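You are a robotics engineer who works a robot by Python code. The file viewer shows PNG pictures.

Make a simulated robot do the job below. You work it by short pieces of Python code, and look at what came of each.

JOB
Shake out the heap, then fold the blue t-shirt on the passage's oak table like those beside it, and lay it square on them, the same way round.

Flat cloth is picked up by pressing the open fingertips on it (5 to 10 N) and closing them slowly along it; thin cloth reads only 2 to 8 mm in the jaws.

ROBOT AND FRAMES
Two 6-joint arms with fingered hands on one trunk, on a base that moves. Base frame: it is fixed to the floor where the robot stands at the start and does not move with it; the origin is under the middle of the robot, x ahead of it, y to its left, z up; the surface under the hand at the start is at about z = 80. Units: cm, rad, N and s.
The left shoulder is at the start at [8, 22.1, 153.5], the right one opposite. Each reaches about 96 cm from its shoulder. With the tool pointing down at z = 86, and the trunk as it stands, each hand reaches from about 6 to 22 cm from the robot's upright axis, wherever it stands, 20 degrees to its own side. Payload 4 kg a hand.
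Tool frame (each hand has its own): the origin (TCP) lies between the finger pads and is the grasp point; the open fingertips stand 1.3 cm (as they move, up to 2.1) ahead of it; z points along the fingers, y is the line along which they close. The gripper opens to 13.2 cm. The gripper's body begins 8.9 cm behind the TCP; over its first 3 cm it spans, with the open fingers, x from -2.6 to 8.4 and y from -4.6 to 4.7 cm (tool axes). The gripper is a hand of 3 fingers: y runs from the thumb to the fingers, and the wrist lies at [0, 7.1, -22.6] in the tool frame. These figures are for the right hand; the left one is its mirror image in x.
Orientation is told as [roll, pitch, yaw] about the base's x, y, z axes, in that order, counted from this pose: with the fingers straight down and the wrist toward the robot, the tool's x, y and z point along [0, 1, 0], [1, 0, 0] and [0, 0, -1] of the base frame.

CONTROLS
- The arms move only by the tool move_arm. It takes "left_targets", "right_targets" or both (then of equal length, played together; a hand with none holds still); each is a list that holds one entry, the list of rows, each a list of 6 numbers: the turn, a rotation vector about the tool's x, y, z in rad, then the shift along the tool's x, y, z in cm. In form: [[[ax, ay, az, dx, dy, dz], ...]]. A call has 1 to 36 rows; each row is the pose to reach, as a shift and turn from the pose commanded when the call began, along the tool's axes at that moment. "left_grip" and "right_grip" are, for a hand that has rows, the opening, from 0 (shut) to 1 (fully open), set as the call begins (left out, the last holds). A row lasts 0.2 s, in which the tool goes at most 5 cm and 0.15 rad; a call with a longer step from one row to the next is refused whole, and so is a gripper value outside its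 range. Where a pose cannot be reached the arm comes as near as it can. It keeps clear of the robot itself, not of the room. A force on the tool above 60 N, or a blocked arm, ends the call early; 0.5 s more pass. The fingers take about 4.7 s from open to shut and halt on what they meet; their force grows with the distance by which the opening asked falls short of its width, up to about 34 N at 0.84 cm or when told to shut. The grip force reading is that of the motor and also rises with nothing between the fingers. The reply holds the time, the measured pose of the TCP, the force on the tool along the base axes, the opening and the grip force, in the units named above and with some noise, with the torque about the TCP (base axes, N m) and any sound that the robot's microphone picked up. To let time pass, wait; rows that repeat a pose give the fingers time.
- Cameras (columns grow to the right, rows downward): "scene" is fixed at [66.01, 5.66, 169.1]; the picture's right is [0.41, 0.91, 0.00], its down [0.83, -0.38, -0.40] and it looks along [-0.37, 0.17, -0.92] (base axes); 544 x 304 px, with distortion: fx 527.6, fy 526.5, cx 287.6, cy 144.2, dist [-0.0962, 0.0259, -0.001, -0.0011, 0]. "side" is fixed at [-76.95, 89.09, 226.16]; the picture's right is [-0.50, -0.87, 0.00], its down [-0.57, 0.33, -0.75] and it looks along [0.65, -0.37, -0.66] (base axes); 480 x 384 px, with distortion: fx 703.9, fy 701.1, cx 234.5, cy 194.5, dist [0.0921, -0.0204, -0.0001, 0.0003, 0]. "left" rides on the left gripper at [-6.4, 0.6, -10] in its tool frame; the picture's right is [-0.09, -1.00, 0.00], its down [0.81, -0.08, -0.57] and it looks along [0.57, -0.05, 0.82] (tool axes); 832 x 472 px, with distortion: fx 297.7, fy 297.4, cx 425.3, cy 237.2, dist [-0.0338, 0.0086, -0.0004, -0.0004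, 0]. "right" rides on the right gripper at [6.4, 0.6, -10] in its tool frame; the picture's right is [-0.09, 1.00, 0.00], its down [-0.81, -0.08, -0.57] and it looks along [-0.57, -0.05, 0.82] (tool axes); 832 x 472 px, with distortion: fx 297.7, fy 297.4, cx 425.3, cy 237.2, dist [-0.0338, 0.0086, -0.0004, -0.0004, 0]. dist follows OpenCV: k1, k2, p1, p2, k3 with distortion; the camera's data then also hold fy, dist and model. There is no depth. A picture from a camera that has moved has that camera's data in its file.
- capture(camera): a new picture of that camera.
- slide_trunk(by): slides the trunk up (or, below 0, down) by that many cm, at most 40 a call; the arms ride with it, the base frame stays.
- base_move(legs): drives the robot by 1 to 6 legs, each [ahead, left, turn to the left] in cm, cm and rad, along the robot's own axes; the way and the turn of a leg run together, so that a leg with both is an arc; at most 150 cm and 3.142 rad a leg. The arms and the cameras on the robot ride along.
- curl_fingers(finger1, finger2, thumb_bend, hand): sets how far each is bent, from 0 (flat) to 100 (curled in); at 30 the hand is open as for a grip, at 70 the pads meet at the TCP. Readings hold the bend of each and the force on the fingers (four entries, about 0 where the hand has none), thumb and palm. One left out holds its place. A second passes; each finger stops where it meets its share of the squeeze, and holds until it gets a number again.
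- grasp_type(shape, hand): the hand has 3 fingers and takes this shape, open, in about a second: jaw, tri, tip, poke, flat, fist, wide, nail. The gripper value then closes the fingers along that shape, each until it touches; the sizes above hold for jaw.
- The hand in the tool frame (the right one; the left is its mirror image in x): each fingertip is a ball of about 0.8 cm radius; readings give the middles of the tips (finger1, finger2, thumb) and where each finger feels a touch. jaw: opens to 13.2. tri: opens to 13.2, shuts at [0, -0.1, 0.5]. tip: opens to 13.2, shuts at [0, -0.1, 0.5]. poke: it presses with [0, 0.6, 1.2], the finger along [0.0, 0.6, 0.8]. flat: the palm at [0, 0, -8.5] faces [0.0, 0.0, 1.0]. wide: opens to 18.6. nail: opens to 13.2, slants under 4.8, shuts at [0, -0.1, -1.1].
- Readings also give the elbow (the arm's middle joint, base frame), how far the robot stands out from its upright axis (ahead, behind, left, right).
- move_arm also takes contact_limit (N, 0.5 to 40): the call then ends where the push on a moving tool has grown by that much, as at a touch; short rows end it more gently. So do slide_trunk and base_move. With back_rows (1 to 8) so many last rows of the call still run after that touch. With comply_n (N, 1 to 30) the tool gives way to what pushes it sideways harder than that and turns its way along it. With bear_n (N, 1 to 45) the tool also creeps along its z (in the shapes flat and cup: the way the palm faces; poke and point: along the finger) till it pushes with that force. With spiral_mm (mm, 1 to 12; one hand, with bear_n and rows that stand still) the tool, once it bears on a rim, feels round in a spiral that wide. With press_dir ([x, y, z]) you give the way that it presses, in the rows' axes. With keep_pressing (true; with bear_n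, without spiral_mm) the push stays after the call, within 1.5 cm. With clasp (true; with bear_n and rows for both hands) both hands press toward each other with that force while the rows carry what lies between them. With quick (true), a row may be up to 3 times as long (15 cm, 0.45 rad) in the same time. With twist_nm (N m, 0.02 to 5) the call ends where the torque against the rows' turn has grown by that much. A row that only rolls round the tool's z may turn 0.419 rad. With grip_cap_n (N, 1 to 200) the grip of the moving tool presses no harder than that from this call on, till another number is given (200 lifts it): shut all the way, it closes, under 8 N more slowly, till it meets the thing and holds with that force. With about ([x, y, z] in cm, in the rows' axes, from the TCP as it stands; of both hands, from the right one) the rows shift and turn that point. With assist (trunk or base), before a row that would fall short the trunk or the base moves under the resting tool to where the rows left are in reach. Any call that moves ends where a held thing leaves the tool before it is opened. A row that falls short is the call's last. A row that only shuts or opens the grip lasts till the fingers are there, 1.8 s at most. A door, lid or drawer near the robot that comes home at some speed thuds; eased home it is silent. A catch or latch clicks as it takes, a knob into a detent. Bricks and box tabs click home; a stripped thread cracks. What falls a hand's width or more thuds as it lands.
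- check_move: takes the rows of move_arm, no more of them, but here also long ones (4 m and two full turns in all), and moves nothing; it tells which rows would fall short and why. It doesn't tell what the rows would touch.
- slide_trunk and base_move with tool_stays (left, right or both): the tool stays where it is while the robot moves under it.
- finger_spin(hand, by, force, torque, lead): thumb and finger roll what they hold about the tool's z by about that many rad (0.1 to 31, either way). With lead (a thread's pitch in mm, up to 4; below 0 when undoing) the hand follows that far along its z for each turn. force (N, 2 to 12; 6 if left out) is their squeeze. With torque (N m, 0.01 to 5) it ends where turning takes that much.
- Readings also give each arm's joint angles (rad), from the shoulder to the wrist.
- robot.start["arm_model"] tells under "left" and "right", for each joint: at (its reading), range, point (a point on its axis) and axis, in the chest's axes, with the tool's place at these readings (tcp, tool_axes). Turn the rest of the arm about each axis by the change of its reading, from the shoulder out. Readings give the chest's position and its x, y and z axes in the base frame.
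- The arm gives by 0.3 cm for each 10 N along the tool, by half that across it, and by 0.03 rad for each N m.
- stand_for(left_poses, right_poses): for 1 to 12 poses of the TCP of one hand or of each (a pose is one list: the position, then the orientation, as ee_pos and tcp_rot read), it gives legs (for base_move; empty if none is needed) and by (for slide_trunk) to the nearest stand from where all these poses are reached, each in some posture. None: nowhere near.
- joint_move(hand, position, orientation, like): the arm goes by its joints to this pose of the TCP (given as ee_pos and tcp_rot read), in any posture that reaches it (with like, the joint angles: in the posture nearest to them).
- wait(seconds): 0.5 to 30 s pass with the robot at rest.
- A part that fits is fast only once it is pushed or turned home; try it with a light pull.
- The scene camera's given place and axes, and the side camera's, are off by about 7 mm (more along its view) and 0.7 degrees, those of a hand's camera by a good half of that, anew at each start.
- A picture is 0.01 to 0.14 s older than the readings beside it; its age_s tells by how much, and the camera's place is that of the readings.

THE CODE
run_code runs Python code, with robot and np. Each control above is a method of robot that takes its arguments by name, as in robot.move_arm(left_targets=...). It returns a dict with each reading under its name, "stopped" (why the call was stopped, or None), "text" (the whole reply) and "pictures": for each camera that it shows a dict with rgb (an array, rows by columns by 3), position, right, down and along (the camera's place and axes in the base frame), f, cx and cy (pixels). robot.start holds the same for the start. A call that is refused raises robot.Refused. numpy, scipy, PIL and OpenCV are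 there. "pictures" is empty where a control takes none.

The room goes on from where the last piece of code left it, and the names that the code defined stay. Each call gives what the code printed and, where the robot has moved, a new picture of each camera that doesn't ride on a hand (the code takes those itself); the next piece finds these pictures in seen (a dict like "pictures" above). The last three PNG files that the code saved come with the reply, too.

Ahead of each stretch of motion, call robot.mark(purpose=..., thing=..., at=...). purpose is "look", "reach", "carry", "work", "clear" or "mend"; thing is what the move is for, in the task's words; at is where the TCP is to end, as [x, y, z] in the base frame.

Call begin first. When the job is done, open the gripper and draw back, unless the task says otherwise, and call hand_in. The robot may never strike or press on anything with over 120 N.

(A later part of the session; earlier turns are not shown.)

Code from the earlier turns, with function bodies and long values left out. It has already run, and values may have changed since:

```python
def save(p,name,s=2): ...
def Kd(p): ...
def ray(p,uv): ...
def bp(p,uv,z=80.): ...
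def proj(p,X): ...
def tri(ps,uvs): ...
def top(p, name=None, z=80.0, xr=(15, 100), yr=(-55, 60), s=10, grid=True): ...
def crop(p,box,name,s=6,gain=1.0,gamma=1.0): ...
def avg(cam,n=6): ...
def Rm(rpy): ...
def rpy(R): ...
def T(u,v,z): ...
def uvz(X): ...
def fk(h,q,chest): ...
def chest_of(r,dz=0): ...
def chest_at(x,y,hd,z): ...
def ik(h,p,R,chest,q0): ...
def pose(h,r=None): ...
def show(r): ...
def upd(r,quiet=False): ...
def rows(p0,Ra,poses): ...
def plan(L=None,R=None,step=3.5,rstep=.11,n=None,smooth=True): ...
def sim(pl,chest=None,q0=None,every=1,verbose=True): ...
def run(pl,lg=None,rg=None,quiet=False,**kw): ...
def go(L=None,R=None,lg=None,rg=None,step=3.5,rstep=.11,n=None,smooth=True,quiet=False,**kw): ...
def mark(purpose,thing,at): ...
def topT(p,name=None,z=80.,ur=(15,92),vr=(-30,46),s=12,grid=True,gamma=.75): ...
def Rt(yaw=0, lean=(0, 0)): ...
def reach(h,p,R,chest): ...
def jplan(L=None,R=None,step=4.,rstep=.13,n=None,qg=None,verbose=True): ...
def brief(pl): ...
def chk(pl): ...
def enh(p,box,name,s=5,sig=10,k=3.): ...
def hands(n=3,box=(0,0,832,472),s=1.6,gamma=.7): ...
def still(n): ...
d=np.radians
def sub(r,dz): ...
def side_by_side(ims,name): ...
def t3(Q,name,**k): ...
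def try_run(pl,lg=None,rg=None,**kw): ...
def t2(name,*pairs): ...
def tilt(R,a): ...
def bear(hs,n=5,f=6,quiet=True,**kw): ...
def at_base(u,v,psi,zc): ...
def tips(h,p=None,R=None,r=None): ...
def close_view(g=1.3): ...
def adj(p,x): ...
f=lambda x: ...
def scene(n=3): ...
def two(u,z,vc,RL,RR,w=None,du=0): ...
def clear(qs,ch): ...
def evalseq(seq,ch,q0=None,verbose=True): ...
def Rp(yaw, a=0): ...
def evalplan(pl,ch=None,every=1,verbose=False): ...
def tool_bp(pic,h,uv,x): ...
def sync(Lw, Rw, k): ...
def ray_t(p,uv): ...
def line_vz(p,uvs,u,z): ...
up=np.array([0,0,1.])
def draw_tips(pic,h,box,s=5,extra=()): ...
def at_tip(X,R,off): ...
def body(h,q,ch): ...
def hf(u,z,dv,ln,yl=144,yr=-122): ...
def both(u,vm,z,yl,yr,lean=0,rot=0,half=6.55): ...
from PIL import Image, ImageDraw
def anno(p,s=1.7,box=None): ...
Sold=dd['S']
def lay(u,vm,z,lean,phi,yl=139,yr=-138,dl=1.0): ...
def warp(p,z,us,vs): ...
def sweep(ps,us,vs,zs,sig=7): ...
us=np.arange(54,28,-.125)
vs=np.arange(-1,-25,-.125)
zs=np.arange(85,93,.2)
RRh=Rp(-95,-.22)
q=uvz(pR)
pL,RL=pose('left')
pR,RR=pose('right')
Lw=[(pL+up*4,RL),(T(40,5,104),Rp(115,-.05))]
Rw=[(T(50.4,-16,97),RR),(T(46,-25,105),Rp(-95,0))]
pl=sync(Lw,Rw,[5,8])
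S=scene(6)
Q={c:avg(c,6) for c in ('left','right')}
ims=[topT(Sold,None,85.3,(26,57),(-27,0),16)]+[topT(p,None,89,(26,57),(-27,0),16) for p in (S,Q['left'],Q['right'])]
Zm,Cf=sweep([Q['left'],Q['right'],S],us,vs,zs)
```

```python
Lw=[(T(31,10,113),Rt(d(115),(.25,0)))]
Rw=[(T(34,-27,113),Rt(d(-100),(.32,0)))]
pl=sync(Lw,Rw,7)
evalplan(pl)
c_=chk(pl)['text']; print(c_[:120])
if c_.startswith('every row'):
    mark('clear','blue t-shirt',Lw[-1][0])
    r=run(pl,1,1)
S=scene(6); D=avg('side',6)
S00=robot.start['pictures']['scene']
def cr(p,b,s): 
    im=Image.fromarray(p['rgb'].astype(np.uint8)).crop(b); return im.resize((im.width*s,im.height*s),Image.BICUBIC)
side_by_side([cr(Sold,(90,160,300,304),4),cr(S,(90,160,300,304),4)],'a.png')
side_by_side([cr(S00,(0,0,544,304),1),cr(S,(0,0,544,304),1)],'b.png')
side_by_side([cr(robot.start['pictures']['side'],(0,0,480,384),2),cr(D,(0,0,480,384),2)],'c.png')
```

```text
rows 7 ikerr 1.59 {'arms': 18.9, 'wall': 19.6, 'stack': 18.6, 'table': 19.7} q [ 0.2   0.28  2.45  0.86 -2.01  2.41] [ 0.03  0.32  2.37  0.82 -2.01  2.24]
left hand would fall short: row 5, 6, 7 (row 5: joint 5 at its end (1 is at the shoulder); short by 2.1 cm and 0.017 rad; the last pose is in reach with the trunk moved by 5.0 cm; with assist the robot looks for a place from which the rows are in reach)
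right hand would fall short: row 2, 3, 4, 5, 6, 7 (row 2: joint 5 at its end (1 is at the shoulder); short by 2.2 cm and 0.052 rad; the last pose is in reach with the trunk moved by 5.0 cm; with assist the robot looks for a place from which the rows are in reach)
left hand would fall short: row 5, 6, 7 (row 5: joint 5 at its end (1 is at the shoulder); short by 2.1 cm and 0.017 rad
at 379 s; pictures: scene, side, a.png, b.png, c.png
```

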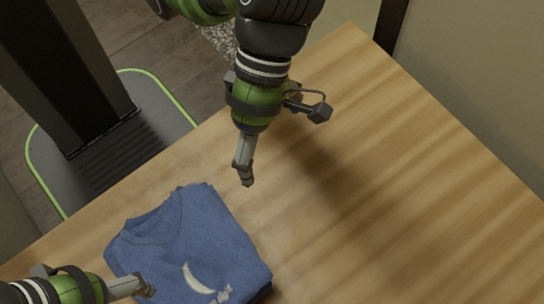

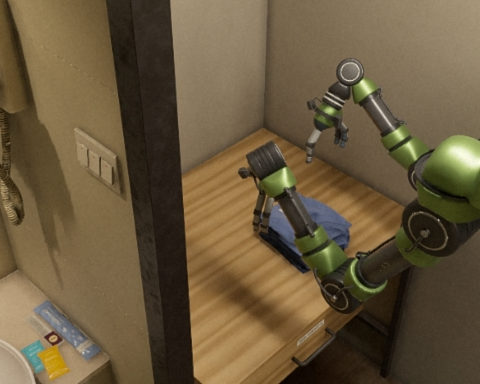

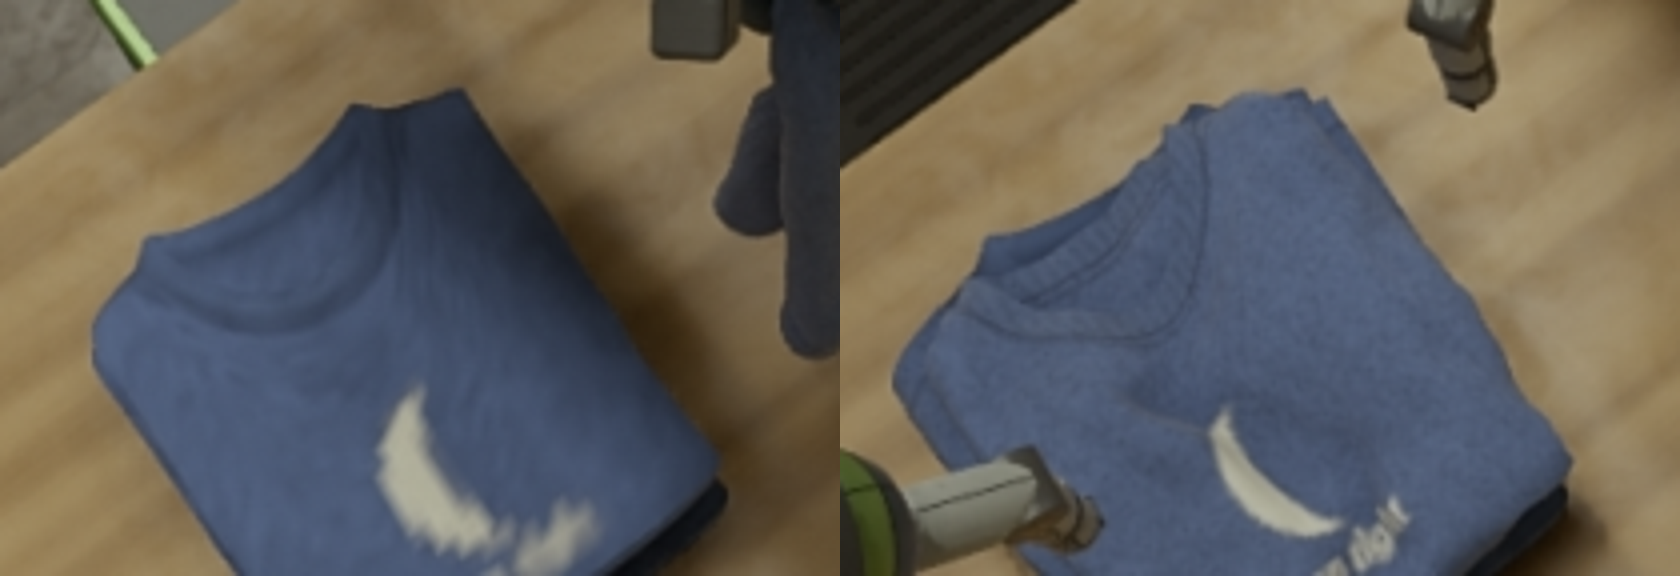

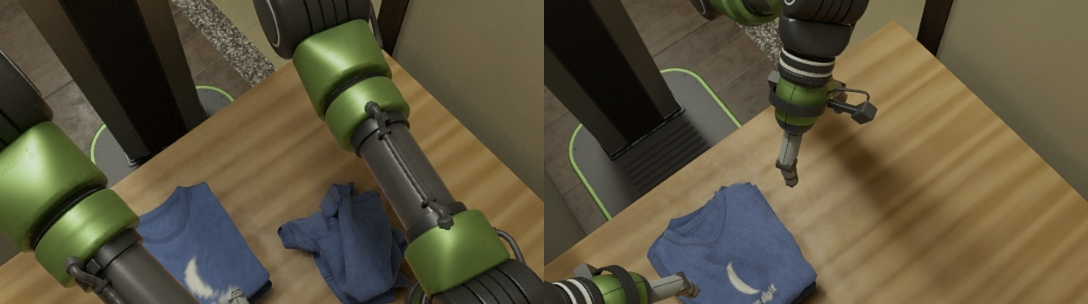

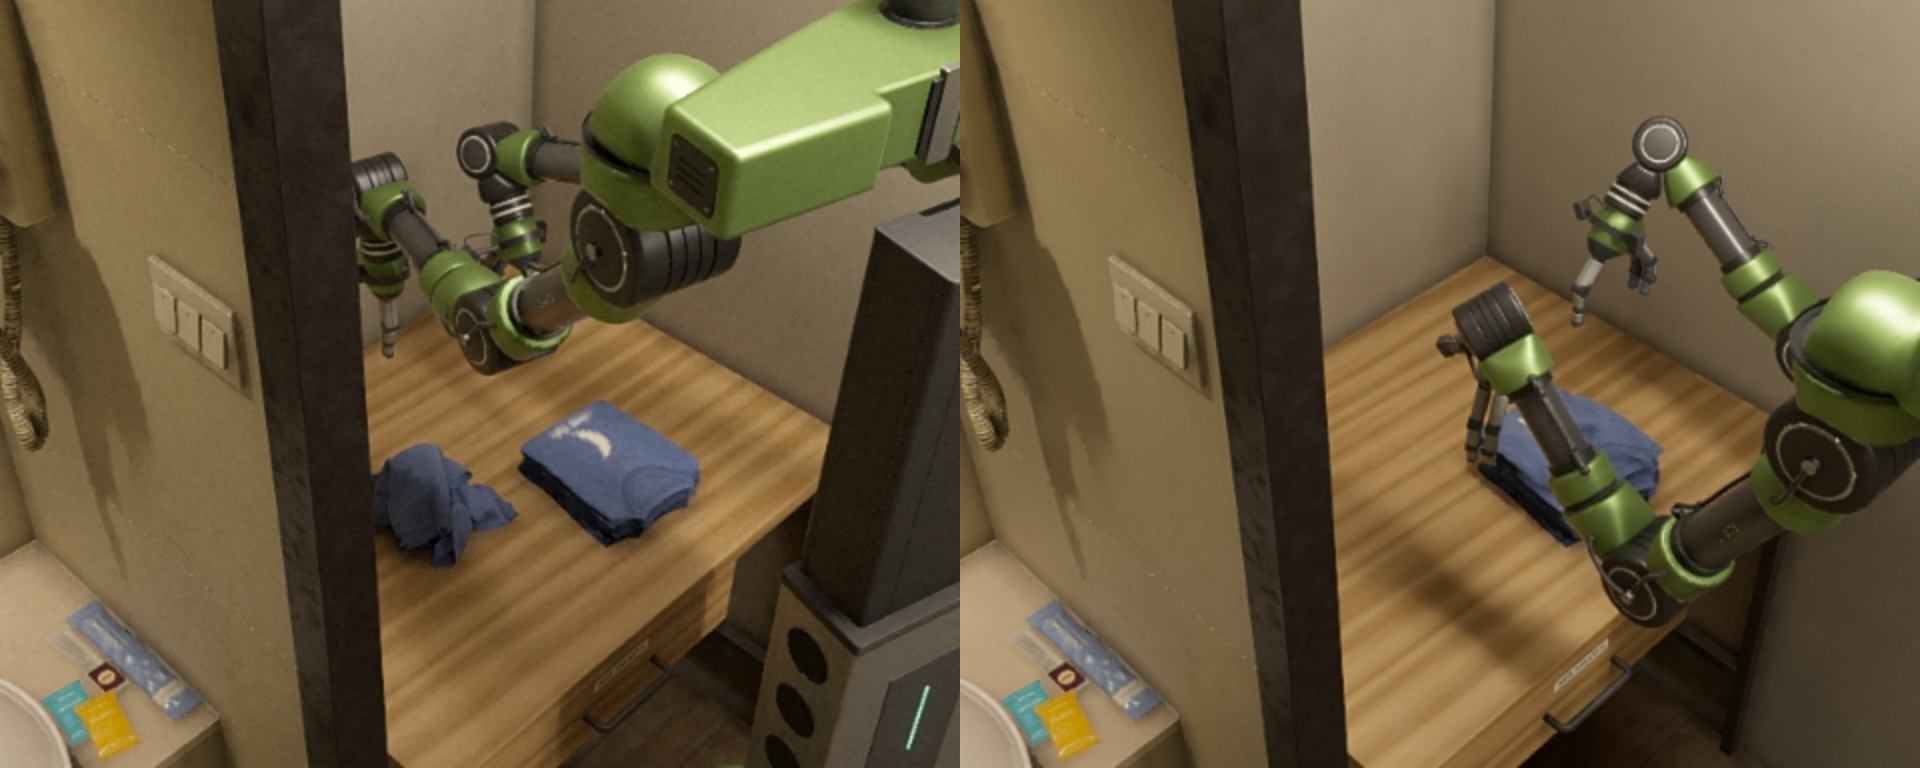

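```python
mark('clear','blue t-shirt',pose('left')[0]+up*14)
r=robot.slide_trunk(by=14); upd(r,False)
S=scene(6); D=avg('side',6)
side_by_side([cr(Sold,(90,160,300,304),4),cr(S,(90,160,300,304),4)],'a.png')
hands(4,s=1.4)
```

```text
left pos [37.31, 15.32, 117.88] uvz [ 40.    4.9 117.9] rot [-0.051, 0.003, 2.278] F [-1.8, 1.0, 1.3] gap 10.58 gF 0.1 q [ 0.    0.39  0.    1.98  0.65 -1.91  2.35]
right pos [50.99, -11.9, 118.92] uvz [ 46.  -24.9 118.9] rot [-0.007, -0.003, -1.391] F [0.3, -0.4, -0.9] gap 10.53 gF 0.0 q [-0.03  0.62  0.    1.63  0.78 -2.    2.12]
t 381.0 stopped None chest [-12.73, -15.38, 151.87] [-13.18, -15.41, 0.275]
at 381 s; pictures: scene, side, a.png, b.png
```

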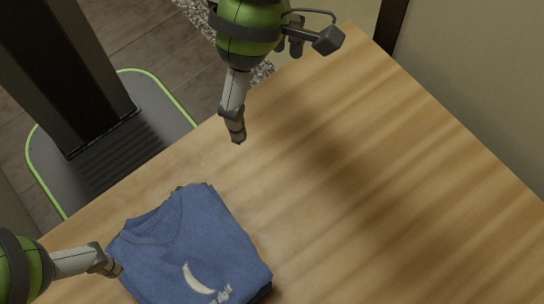

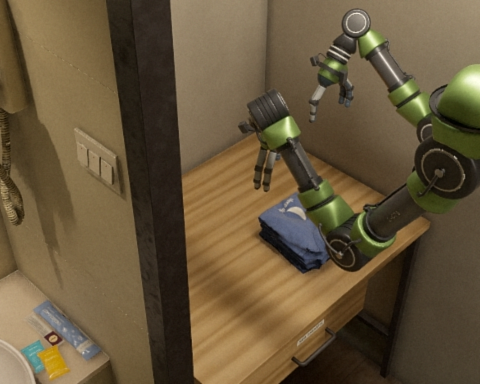

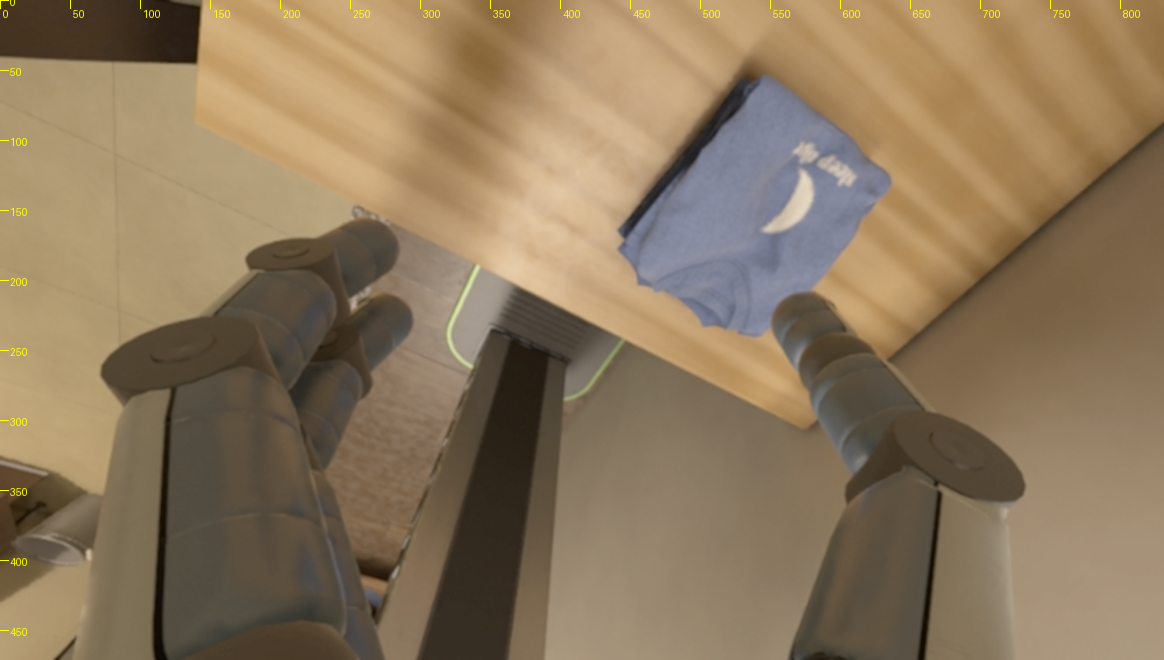

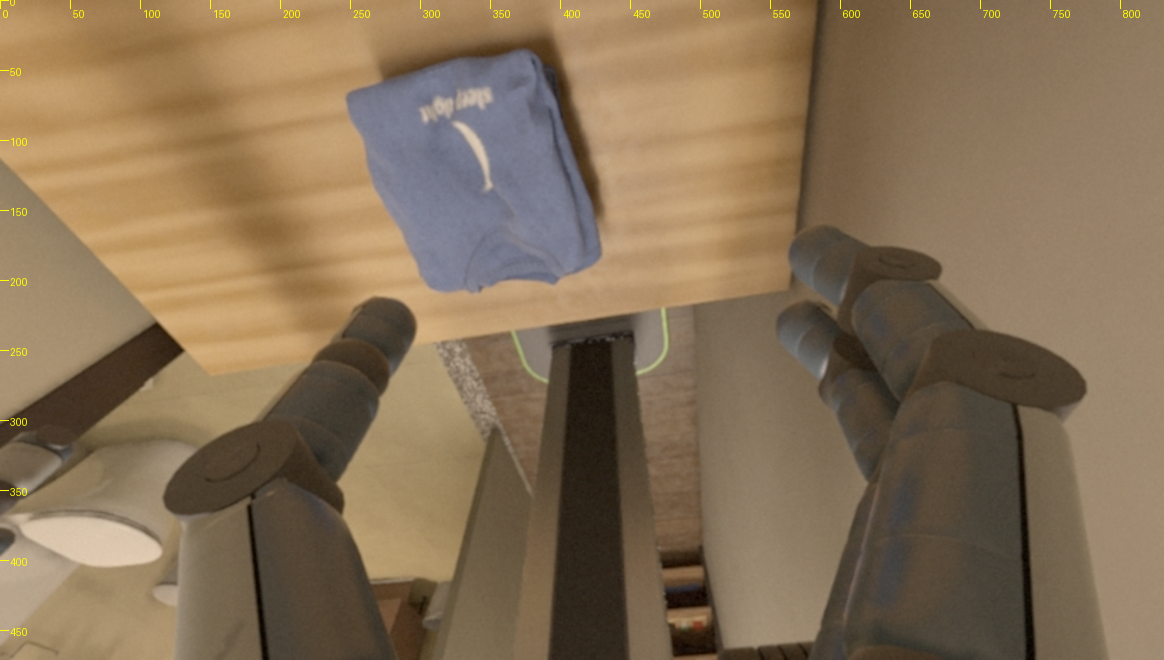

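Request:
hand_in()

```text
Handed in.
```

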